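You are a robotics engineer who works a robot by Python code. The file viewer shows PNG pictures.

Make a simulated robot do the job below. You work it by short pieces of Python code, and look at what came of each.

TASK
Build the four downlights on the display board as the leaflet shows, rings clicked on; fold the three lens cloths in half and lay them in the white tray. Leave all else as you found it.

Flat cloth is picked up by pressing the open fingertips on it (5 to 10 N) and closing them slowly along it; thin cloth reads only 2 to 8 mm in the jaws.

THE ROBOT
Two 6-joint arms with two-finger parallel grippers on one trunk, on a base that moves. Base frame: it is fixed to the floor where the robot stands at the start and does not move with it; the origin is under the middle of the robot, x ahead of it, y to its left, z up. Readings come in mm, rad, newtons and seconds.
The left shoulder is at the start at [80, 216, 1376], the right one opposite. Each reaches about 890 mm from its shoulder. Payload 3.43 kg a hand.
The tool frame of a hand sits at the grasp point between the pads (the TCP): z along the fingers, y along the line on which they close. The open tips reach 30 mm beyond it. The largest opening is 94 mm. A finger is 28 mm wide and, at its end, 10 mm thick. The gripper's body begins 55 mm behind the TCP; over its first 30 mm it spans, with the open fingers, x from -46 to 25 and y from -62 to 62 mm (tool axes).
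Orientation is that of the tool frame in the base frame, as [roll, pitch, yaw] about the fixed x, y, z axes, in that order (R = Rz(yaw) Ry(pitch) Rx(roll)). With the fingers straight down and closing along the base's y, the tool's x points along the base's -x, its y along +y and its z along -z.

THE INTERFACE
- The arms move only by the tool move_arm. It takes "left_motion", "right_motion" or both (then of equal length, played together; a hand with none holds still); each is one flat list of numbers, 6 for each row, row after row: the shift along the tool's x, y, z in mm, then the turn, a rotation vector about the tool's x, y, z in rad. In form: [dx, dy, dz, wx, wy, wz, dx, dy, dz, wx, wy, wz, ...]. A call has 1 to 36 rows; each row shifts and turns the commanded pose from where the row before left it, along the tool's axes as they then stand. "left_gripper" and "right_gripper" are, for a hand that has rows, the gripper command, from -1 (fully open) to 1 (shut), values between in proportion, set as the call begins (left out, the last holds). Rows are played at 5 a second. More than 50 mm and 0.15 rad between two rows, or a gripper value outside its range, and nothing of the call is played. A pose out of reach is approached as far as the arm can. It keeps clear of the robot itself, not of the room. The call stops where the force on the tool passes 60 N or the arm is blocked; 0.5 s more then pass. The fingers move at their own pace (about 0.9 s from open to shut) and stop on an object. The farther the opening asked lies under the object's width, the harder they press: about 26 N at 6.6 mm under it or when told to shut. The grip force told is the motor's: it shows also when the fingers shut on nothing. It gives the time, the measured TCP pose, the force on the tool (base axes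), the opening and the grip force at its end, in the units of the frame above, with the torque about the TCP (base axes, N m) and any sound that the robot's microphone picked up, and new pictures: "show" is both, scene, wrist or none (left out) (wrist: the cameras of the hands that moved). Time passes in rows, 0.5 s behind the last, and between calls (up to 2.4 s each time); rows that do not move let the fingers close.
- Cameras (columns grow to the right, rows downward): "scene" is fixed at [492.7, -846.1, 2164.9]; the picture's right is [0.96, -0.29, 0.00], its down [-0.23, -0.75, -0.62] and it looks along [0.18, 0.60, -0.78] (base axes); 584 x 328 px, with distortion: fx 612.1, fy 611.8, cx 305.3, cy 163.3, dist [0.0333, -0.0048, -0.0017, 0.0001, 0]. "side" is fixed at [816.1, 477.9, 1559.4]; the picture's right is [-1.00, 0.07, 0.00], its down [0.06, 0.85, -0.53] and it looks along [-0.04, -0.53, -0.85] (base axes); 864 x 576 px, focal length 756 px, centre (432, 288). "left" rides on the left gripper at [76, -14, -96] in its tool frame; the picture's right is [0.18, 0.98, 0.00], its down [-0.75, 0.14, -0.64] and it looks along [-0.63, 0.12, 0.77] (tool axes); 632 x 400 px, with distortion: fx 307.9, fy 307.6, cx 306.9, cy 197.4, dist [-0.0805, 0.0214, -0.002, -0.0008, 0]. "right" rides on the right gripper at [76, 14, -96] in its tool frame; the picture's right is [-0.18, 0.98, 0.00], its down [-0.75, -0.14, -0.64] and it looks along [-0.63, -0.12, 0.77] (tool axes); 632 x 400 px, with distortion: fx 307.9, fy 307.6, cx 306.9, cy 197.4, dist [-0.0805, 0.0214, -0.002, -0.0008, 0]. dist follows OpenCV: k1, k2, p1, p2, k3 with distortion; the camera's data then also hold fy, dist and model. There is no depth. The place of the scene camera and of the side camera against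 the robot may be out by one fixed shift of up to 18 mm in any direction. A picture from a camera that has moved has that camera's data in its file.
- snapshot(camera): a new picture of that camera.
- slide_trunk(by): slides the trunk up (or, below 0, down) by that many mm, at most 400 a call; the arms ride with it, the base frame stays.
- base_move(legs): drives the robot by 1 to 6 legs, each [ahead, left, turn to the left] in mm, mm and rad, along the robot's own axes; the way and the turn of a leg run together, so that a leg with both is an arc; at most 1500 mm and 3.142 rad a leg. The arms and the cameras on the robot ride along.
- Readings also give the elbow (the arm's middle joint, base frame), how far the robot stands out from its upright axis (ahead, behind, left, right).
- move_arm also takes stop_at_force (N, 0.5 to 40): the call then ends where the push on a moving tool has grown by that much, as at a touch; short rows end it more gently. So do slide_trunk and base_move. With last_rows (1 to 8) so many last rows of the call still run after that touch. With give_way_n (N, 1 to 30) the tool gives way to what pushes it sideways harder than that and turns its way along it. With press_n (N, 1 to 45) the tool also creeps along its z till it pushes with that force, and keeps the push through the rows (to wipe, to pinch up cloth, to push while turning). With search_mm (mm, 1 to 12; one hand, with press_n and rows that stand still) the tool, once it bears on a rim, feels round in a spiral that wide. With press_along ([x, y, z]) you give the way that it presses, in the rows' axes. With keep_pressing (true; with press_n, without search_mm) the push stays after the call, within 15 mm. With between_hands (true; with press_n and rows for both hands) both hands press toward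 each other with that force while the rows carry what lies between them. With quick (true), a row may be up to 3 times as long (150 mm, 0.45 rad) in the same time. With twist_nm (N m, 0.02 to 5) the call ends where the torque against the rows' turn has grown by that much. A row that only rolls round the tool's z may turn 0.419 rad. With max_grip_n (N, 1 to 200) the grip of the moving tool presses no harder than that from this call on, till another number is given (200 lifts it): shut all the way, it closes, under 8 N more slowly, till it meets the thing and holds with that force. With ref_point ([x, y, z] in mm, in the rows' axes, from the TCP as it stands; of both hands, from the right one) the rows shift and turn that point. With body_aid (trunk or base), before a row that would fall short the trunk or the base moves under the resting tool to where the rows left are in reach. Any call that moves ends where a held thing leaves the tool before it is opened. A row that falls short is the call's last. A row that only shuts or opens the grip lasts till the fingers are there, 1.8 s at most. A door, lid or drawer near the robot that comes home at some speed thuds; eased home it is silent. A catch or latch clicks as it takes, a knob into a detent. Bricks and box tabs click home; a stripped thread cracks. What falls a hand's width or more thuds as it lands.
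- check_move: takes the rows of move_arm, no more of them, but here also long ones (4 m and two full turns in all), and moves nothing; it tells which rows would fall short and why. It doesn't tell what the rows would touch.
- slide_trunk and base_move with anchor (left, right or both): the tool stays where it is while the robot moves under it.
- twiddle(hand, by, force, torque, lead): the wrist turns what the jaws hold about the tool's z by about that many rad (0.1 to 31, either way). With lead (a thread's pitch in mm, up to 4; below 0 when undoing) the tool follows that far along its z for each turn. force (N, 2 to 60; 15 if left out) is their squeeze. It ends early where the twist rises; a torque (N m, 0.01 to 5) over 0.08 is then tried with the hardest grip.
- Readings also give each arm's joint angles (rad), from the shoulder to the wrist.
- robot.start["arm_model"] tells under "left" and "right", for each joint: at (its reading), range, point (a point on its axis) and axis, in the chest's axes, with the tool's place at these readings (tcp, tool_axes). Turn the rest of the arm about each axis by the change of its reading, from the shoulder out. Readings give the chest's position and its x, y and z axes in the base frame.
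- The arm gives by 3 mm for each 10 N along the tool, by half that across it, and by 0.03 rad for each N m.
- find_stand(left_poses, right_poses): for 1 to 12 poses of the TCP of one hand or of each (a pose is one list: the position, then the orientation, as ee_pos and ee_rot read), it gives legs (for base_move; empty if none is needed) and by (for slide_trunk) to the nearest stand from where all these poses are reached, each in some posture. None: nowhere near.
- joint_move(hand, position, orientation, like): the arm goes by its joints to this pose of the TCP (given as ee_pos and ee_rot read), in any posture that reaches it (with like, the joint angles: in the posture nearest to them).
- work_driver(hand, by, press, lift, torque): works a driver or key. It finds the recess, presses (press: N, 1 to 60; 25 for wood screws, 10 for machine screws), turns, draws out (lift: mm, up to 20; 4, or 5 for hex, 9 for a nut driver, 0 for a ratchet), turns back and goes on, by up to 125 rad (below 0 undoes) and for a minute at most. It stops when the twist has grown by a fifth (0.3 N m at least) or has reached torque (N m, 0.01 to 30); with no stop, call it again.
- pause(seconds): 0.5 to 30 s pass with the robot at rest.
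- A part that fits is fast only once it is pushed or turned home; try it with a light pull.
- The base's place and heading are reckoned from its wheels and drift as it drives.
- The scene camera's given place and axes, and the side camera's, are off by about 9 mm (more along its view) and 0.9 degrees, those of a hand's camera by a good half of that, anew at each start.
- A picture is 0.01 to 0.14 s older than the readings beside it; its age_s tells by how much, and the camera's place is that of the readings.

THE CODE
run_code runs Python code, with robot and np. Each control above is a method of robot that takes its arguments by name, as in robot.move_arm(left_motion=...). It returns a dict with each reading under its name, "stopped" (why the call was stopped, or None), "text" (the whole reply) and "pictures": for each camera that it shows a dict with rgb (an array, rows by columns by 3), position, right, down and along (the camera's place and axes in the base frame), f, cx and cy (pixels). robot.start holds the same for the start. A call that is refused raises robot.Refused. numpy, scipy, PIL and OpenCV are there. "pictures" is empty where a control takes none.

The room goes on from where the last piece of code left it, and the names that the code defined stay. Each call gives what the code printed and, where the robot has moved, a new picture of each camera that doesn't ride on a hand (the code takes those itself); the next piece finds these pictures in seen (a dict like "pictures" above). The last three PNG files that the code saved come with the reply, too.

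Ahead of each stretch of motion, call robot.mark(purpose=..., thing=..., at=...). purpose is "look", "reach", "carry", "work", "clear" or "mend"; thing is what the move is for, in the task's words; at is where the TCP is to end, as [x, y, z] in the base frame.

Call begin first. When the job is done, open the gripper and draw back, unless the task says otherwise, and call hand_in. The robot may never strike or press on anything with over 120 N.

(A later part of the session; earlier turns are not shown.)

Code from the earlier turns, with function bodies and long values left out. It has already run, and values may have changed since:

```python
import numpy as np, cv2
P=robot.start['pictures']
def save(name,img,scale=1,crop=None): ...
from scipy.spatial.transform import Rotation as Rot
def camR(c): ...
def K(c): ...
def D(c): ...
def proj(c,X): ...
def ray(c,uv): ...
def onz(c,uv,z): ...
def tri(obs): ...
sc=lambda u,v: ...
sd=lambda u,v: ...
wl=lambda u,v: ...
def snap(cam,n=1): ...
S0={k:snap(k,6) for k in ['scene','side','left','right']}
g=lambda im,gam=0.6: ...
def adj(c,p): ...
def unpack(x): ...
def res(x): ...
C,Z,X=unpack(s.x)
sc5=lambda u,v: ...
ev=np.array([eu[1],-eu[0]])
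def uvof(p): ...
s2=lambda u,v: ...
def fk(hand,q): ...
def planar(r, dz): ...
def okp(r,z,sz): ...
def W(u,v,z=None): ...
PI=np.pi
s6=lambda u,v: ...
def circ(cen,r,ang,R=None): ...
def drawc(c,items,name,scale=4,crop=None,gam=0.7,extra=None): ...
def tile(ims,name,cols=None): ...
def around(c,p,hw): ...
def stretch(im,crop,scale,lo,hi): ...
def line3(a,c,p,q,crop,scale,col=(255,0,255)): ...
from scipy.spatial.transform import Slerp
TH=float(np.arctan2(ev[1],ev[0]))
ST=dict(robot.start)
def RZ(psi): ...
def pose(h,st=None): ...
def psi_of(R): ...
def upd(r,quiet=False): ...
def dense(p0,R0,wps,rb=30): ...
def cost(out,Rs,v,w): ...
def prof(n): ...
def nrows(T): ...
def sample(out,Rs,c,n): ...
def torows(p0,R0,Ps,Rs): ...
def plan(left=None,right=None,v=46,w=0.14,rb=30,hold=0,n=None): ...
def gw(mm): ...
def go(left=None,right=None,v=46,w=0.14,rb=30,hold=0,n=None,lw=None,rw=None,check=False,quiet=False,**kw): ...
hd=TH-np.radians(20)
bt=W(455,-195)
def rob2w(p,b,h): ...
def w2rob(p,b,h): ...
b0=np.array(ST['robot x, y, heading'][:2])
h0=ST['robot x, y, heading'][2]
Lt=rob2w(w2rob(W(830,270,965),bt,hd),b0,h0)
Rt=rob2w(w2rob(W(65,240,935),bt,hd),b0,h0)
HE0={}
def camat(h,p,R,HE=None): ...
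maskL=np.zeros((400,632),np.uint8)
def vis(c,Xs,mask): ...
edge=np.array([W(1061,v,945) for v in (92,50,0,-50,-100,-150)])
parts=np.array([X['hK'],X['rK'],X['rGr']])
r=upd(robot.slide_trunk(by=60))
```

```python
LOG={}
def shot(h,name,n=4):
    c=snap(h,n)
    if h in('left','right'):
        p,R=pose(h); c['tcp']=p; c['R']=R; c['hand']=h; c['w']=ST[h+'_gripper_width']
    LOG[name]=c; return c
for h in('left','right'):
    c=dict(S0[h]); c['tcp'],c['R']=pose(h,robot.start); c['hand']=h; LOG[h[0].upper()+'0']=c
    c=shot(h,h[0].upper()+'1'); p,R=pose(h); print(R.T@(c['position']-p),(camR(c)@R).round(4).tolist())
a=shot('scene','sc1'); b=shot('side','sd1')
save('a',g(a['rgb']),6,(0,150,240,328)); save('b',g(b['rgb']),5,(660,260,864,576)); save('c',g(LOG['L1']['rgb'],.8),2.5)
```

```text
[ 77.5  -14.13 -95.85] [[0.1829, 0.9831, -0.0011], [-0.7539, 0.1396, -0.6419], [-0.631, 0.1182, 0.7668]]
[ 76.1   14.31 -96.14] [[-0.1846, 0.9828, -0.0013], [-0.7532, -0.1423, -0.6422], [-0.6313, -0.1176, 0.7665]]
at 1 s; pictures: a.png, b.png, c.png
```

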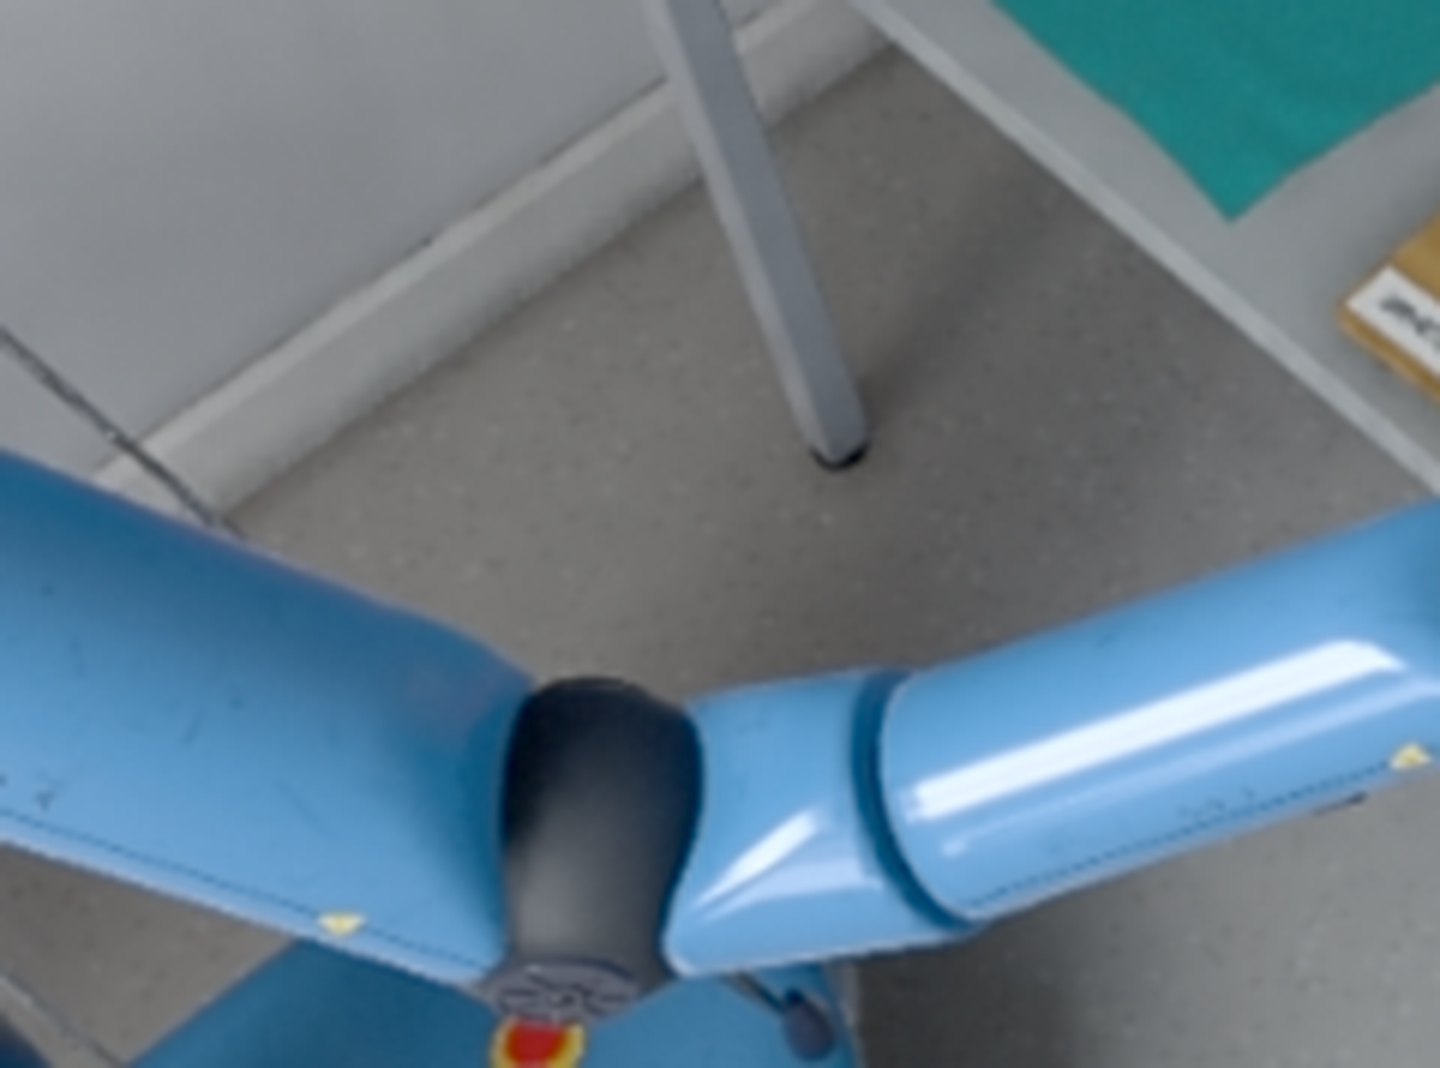

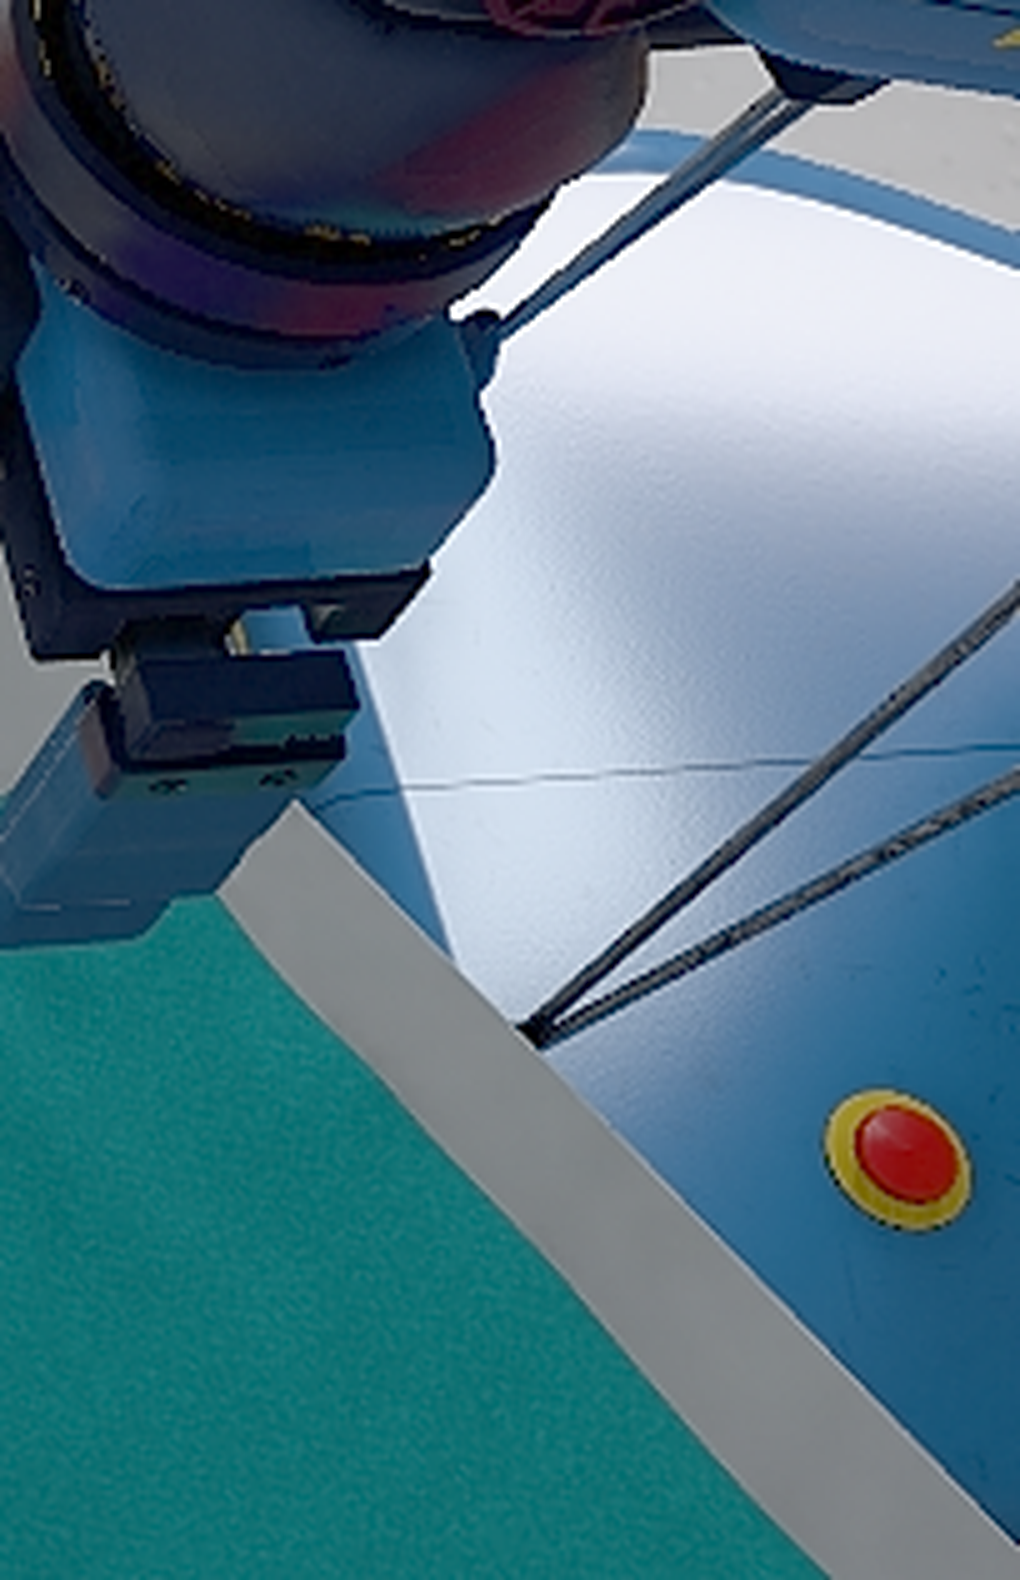

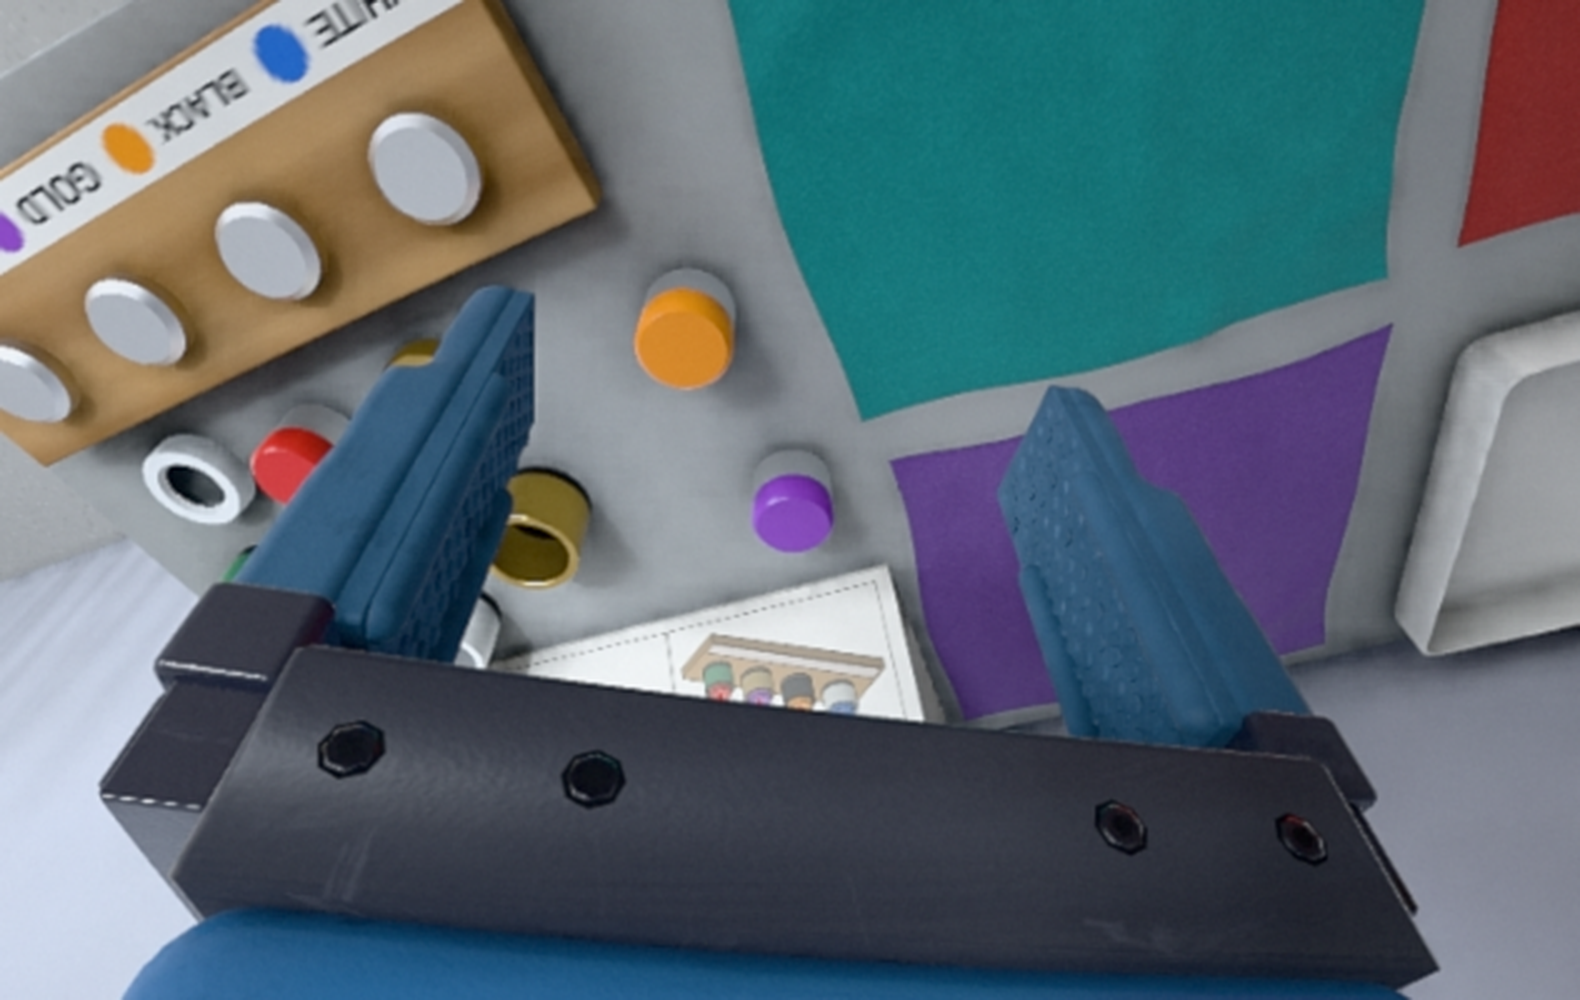

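```python
f6=lambda u,v:((u+.5)/6-.5,(v+.5)/6-.5+150); f5=lambda u,v:((u+.5)/5-.5+660,(v+.5)/5-.5+260)
def plane(c,a,b):
    d=ray(c,[a,b]); n=np.cross(d[0],d[1]); n/=np.linalg.norm(n); return n,n@c['position']
print('estop',tri([(C['scene'],f6(538,1043)),(C['side'],f5(908,1155))]))
for nm,sl in(('s1',(f6(0,328),f6(785,1012))),('s2',(f6(0,975),f6(120,1066)))):
  n1,d1=plane(C['scene'],*sl)
  for nm2,dl in (('a',(f5(535,1030),f5(1019,590))),('b',(f5(540,1038),f5(1019,780))),('c',(f5(500,330),f5(800,90)))):
    n2,d2=plane(C['side'],*dl)
    print(nm,nm2,[np.linalg.solve([n1[:2],n2[:2]],[d1-n1[2]*z,d2-n2[2]*z]) for z in(300,810,1200)])
print([onz(C['side'],f5(*p),262)[:2] for p in[(640,132),(780,150),(1019,240),(360,645),(450,950)]])
```

```text
estop (array([ 80.09, 154.89, 280.34]), [np.float64(5.608030056541535), np.float64(5.608030056541552)])
s1 a [array([217.08, 111.45]), array([146.67,  63.23]), array([92.82, 26.35])]
s1 b [array([216.55, 112.23]), array([103.98, 125.7 ]), array([ 17.89, 136.  ])]
s1 c [array([323.14, -43.75]), array([208.32, -26.99]), array([120.51, -14.17])]
s2 a [array([37.5 , -3.85]), array([ -4.5 , -33.83]), array([-36.62, -56.76])]
s2 b [array([ 8.4 , 31.09]), array([-78.2 ,  54.68]), array([-144.43,   72.72])]
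s2 c [array([ 157.78, -148.31]), array([  65.17, -117.51]), array([ -5.65, -93.95])]
[array([  29.27, -267.29]), array([ -24.11, -254.15]), array([-103.87, -205.08]), array([208.24, -55.48]), array([210.93,  63.13])]
at 1 s; pictures: none, as the robot has not moved
```

```python
Lt=rob2w(w2rob(W(890,230,965),bt,hd),b0,h0); Rt=rob2w(w2rob(W(66,245,935),bt,hd),b0,h0)
mid=(pose('left')[0]+Lt)/2+[45,35,-22]
kw=dict(left=[(mid,None,150),(Lt,RZ(TH+np.radians(60)-hd+h0))],right=[(Rt,RZ(TH-hd+h0))])
go(**kw,check=True)
t=robot.check_move(**plan(**kw))['text']
if 'short' not in t:
    robot.mark(purpose='reach',thing='green housing and black housing',at=[float(x) for x in Rt])
    go(**kw,rw=72,lw=72)
    c=shot('left','L2'); save('a',g(c['rgb'],.8),2.5)
    c=shot('right','R2'); save('b',g(c['rgb'],.8),2.5)
```

```text
{'left_motion': 13, 'right_motion': 13} every row is in reach
t=4.3 stopped=None
 left: [246.6 554.  965.1] uv=[902.84 -29.61] psi=80.0 tilt=0.4 F=[0.2, -0.3, -0.6] w=71.9 g=0.1
 right: [ 543.9 -215.1  935.5] uv=[  89.38 -164.44] psi=20.3 tilt=0.3 F=[-0.3, 1.1, 0.3] w=71.9 g=0.0
  left joints allow a turn about the tool's z of: [3.142, -2.618]
  right joints allow a turn about the tool's z of: [3.316, -2.618]
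  chest z 1436.3
at 4 s; pictures: scene, side, a.png, b.png
```

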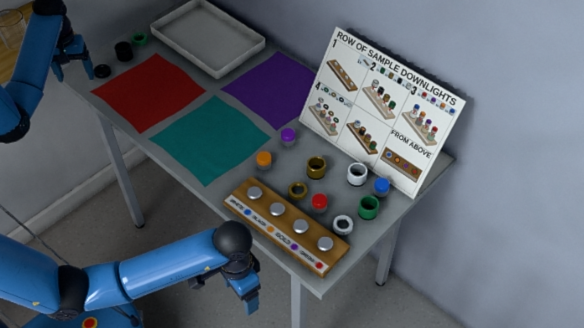

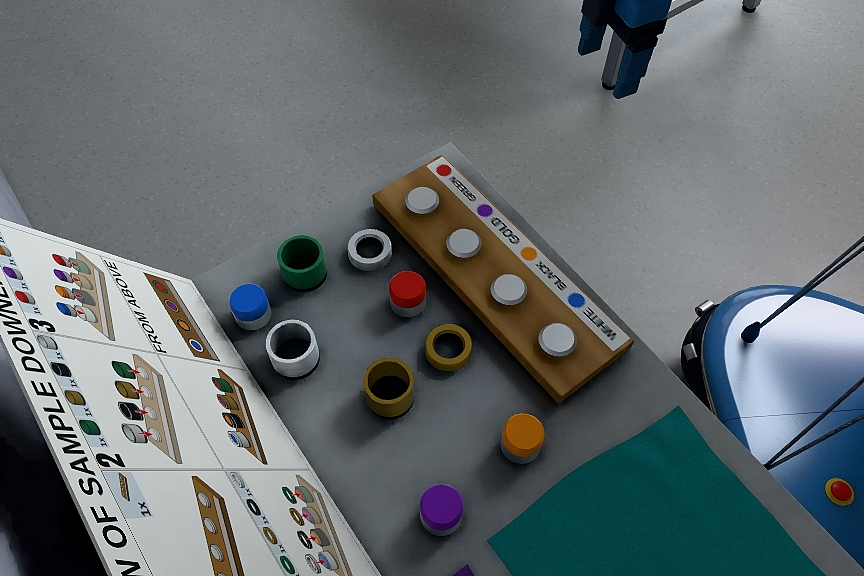

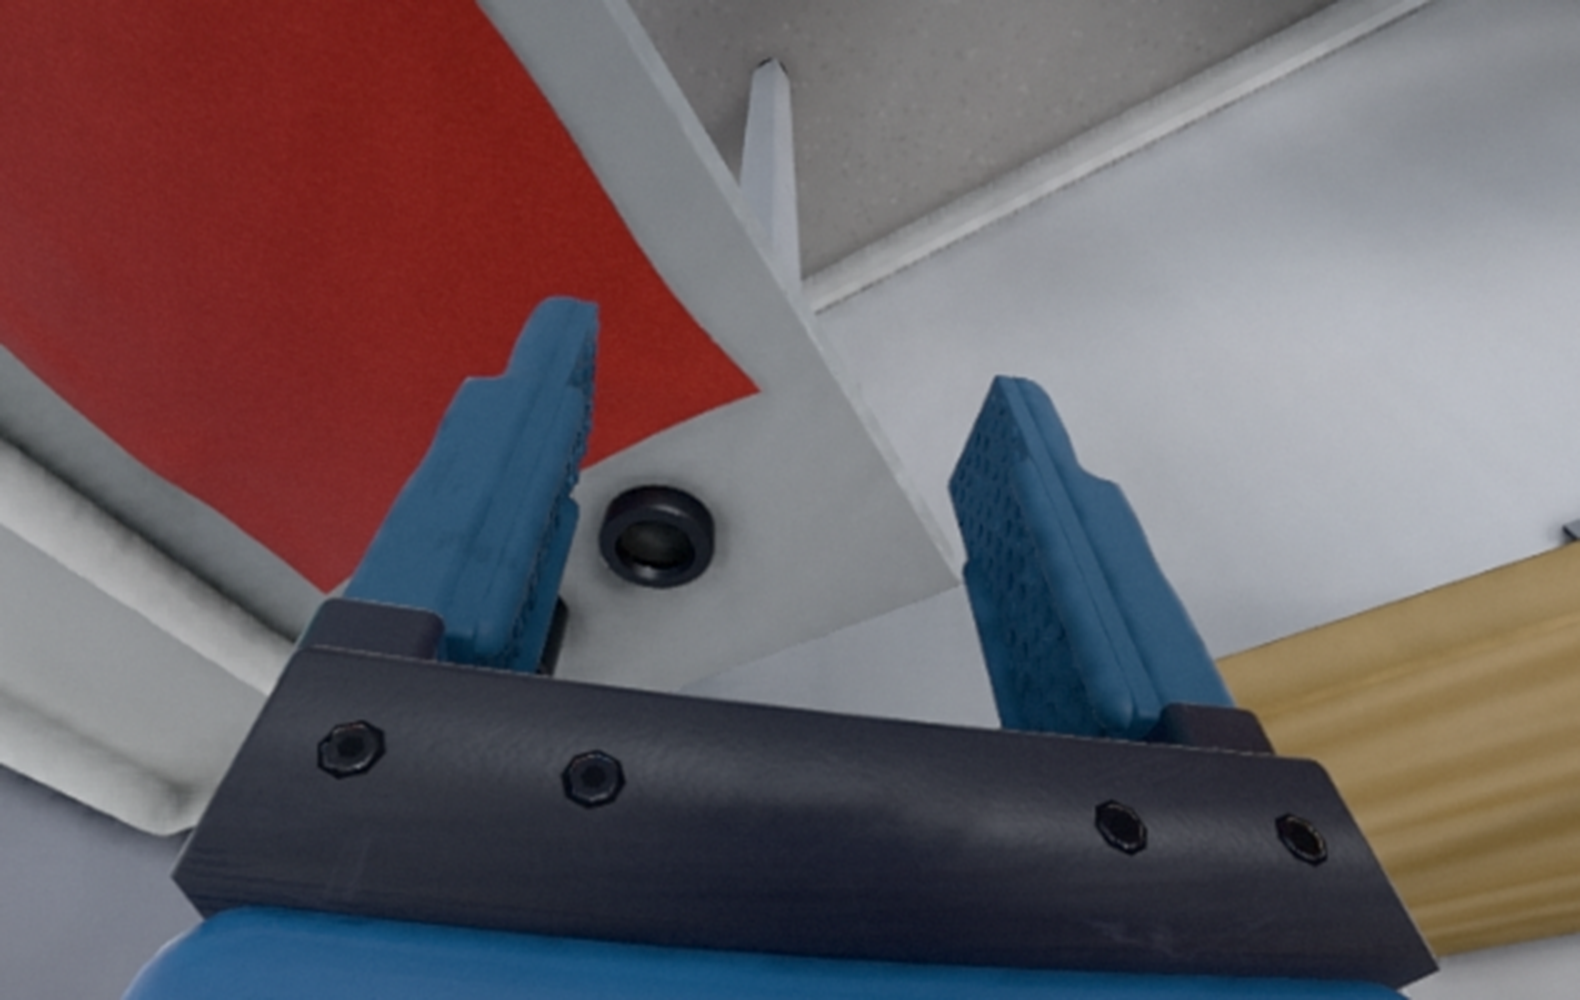

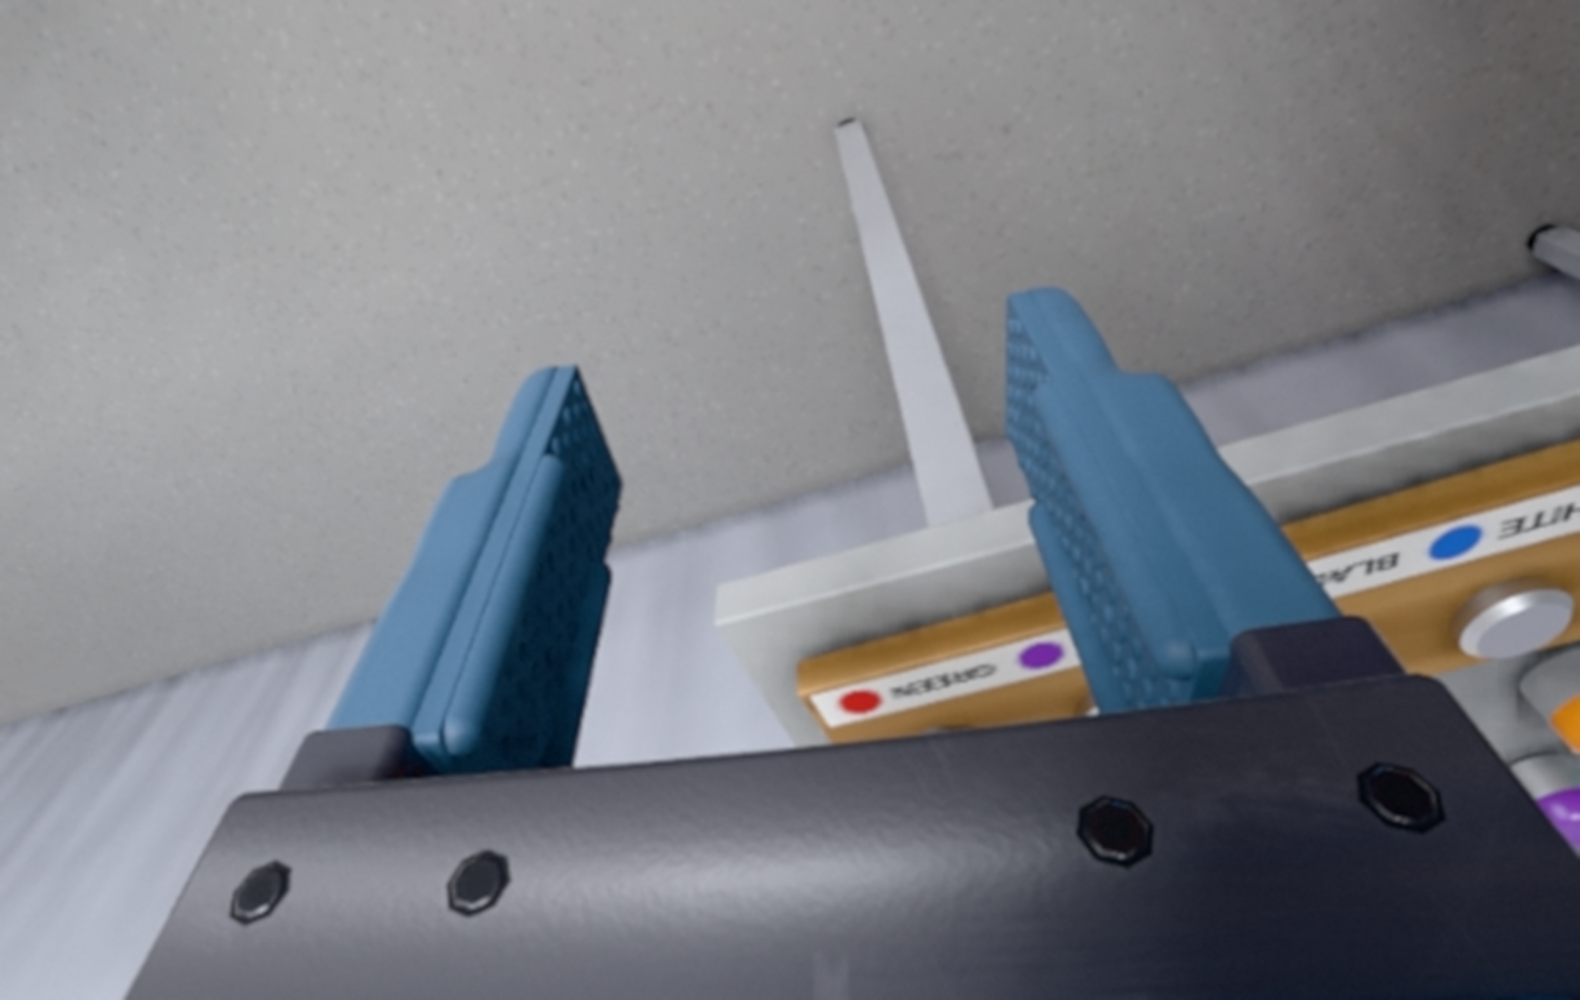

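```python
c=LOG['L2']
for nm,a,b,sa,sb in [('front lower',wl(1222,660),wl(1575,544),(560/7-.5,280/7-.5),(225/7-.5,472/7-.5)),('back upper',wl(1435,955),wl(1575,932),(232/7-.5,5/7-.5),(125/7-.5,62/7-.5))]:
    o=[]
    n1,d1=plane(C['scene'],sa,sb)
    for uv in(a,b):
        d=ray(c,uv)[0]; t=(d1-n1@c['position'])/(n1@d); q=c['position']+t*d; o.append((uvof(q),q[2].round()))
    print(nm,o)
print('table corner',uvof(onz(c,wl(957,582),809)),'red corner',uvof(onz(c,wl(760,391),809)),'ring',uvof(onz(c,wl(657,547),826)),'skirt',uvof(onz(c,wl(1100,128),0)))
for z in(60,120,180): print(z,[onz(C['side'],p,z)[:2] for p in[(681,360),(684,340),(700,305),(686,385)]])
S2=shot('scene','sc2',10); S2s=shot('side','sd2',6)
save('a',g(S2['rgb']),6,(80,0,330,200))
```

```text
front lower [(array([1113.11, -102.33]), np.float64(888.0)), (array([1107.75, -215.44]), np.float64(891.0))]
back upper [(array([1305.22, -146.88]), np.float64(945.0)), (array([1300.76, -198.6 ]), np.float64(947.0))]
table corner [1109.07  -14.02] red corner [971.53  13.6 ] ring [1007.5    84.88] skirt [1274.02 -312.67]
60 [array([ 205.22, -216.39]), array([ 185.7 , -264.79]), array([ 125.37, -351.19]), array([ 209.93, -156.38])]
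120 [array([ 229.5 , -188.28]), array([ 210.76, -234.74]), array([ 152.84, -317.68]), array([ 234.02, -130.68])]
180 [array([ 253.78, -160.17]), array([ 235.82, -204.7 ]), array([ 180.32, -284.18]), array([ 258.11, -104.97])]
at 4 s; pictures: a.png
```

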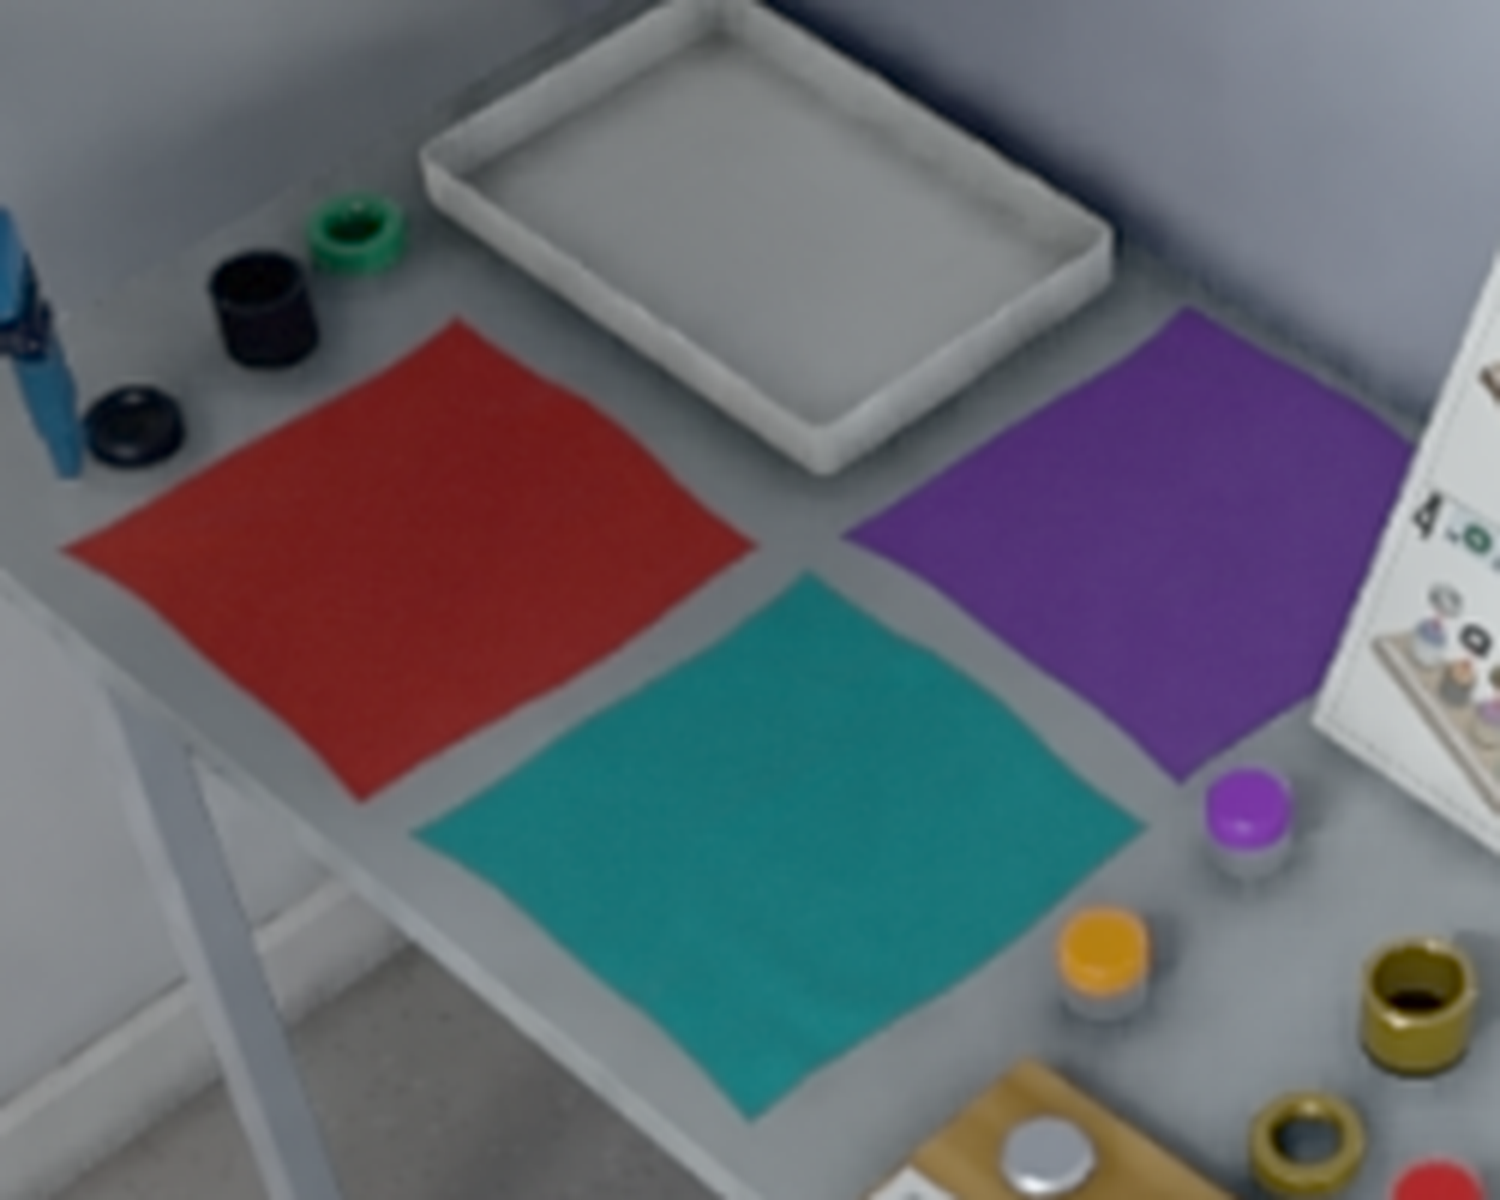

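```python
def leg_to(b,h):
    x,y,hh=ST['robot x, y, heading']; d=w2rob(np.r_[b,0],np.array([x,y]),hh)[:2]; th=h-hh
    a=Rot.from_euler('z',-th/2).as_matrix()[:2,:2]@d/(np.sinc(th/2/PI))
    return [float(a[0]),float(a[1]),float(th)]
lg=leg_to(bt,hd); print(lg)
robot.mark(purpose='reach',thing='green housing',at=[float(x) for x in W(66,245,935)])
r=upd(robot.base_move(legs=[lg])); print(r['robot x, y, heading'],r['stands out'])
c=shot('left','L3'); save('a',g(c['rgb'],.8),2.5)
c=shot('right','R3'); save('b',g(c['rgb'],.8),2.5)
```

```text
[341.8559931914228, 53.7158180396356, 0.18304279337205348]
t=7.7 stopped=None
 left: [488.2 674.1 964.6] uv=[883.49 239.5 ] psi=90.3 tilt=0.3 F=[2.4, 0.4, 0.3] w=71.9 g=0.0
 right: [919.3 -29.1 935.5] uv=[ 58.78 253.4 ] psi=30.7 tilt=0.1 F=[0.5, 0.1, 1.0] w=71.9 g=0.0
  chest z 1436.3
[342.0, 80.4, 0.178] [590.0, 340.0, 610.0, 350.0]
at 8 s; pictures: scene, side, a.png, b.png
```

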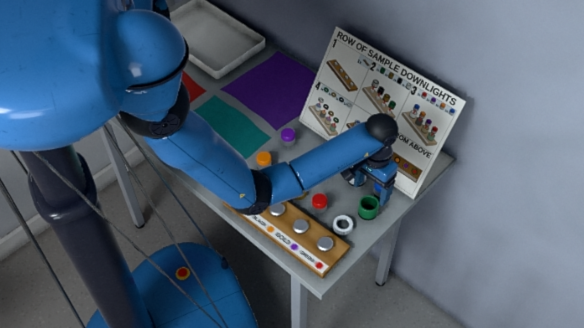

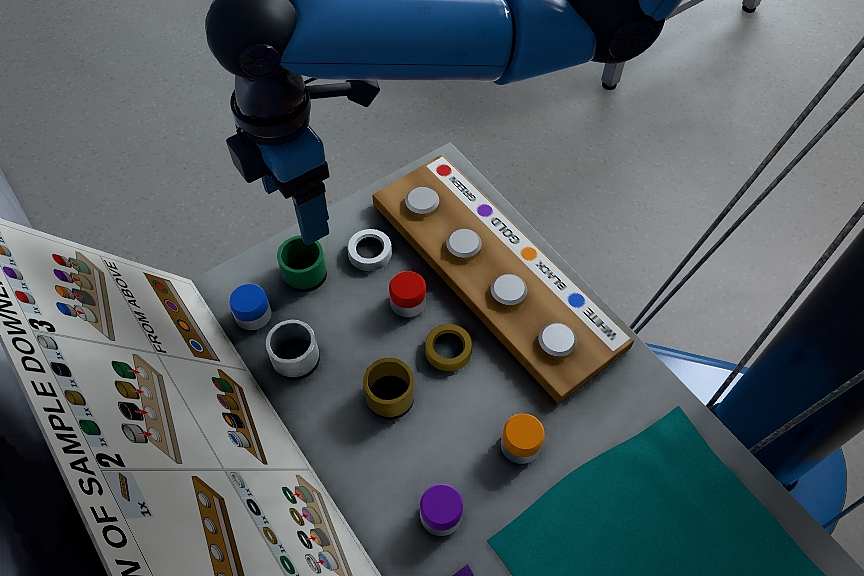

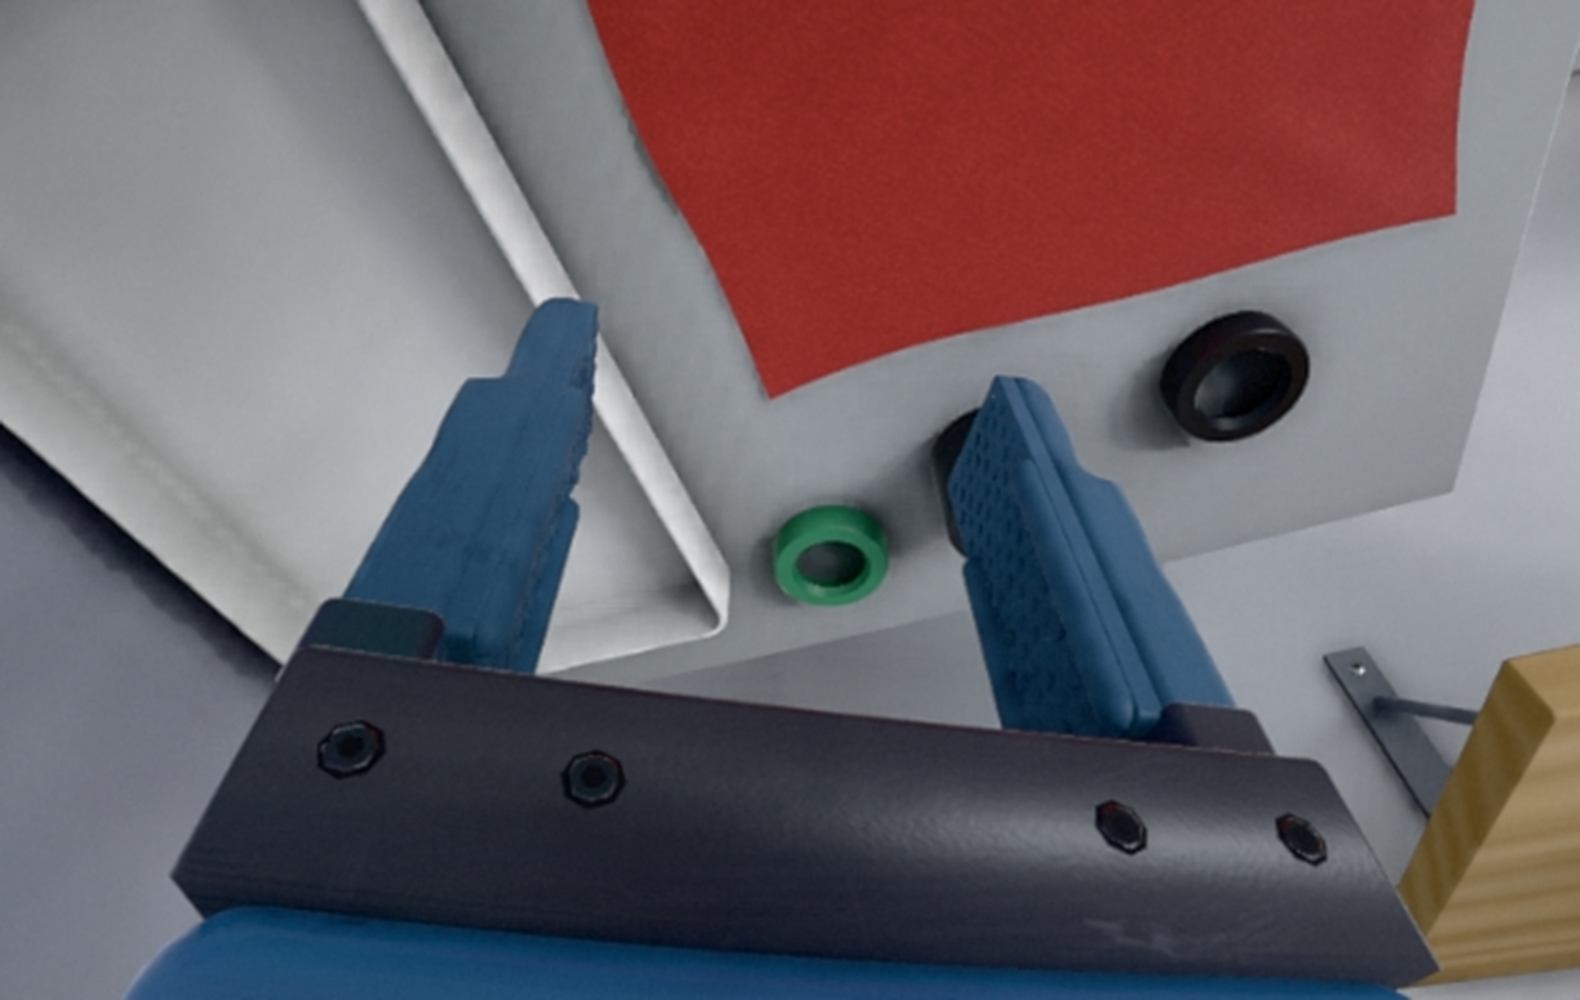

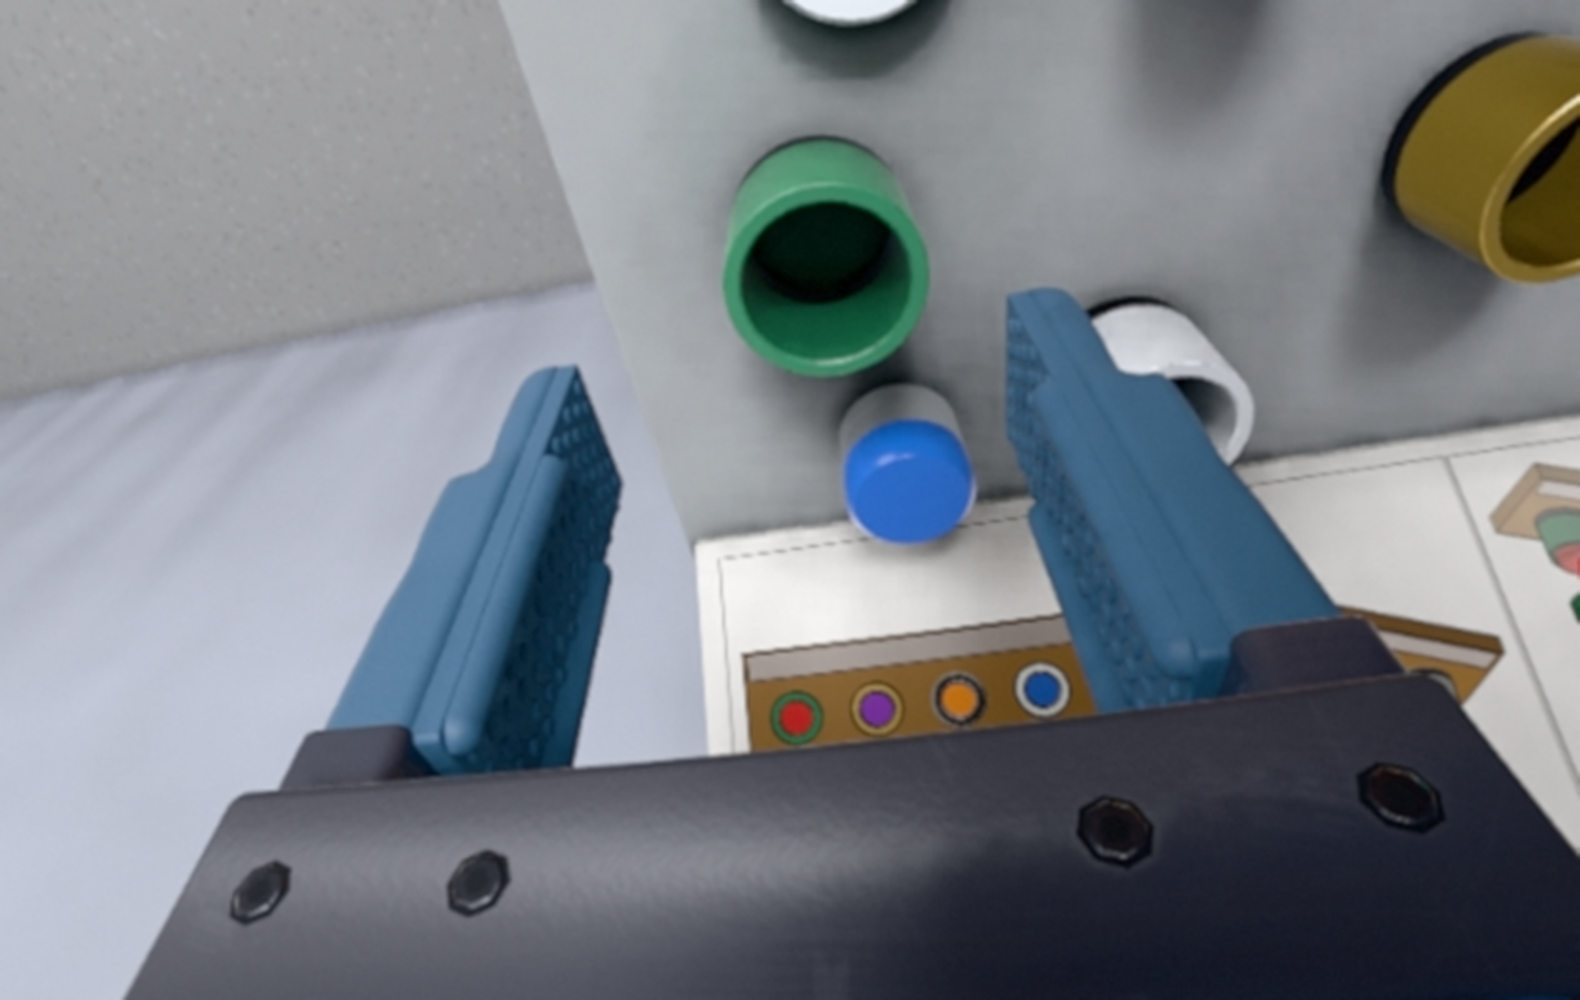

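```python
for k in ['L0','L1','L2','L3','R0','R2','R3']:
    c=LOG[k]; print(k,c['R'].T@(c['position']-c['tcp']),np.degrees(Rot.from_matrix((camR(c)@c['R']).T@HE0[c['hand']][1]).as_rotvec()))
ims=[]
for k,ps in [('L1',[(533,291),(530,430),(1055,386),(1000,490)]),('L3',[(597,304),(590,440),(998,377),(951,485)]),('R0',[(515,377),(568,492),(1078,285),(1066,420)]),('R3',[(575,368),(621,483),(1010,297),(1008,430)])]:
    for p in ps:
        u,v=wl(*p); cr=(int(u)-16,int(v)-16,int(u)+16,int(v)+16)
        ims.append(drawc(LOG[k],[],None,11,cr,0.6,extra=[(u,v)]))
tile(ims,'a',4)
for k,w in [('L1',94.1),('L3',71.9),('R0',94.1),('R3',71.9)]:
    c=LOG[k]; Q=np.array([[14,-w/2,30],[-14,-w/2,30],[14,w/2,30],[-14,w/2,30]])
    print(k,((proj(c,c['tcp']+Q@c['R'].T)+.5)*2.5-.5).round().tolist())
```

```text
L0 [ 77.41 -14.13 -96.01] [0. 0. 0.]
L1 [ 77.5  -14.13 -95.85] [ 0.01 -0.05  0.  ]
L2 [ 76.62 -13.44 -95.71] [ 0.05 -0.19 -0.02]
L3 [ 76.65 -13.48 -95.85] [ 0.06 -0.21 -0.09]
R0 [ 76.01  14.21 -96.19] [0. 0. 0.]
R2 [ 76.22  13.91 -96.18] [-0.1  -0.04 -0.01]
R3 [ 76.21  14.14 -96.08] [ 0.01 -0.07  0.02]
L1 [[515.0, 279.0], [518.0, 411.0], [1024.0, 365.0], [973.0, 479.0]]
L3 [[576.0, 282.0], [571.0, 413.0], [968.0, 349.0], [921.0, 466.0]]
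R0 [[508.0, 359.0], [560.0, 473.0], [1018.0, 271.0], [1016.0, 404.0]]
R3 [[564.0, 349.0], [611.0, 466.0], [955.0, 282.0], [960.0, 412.0]]
at 8 s; pictures: a.png
```

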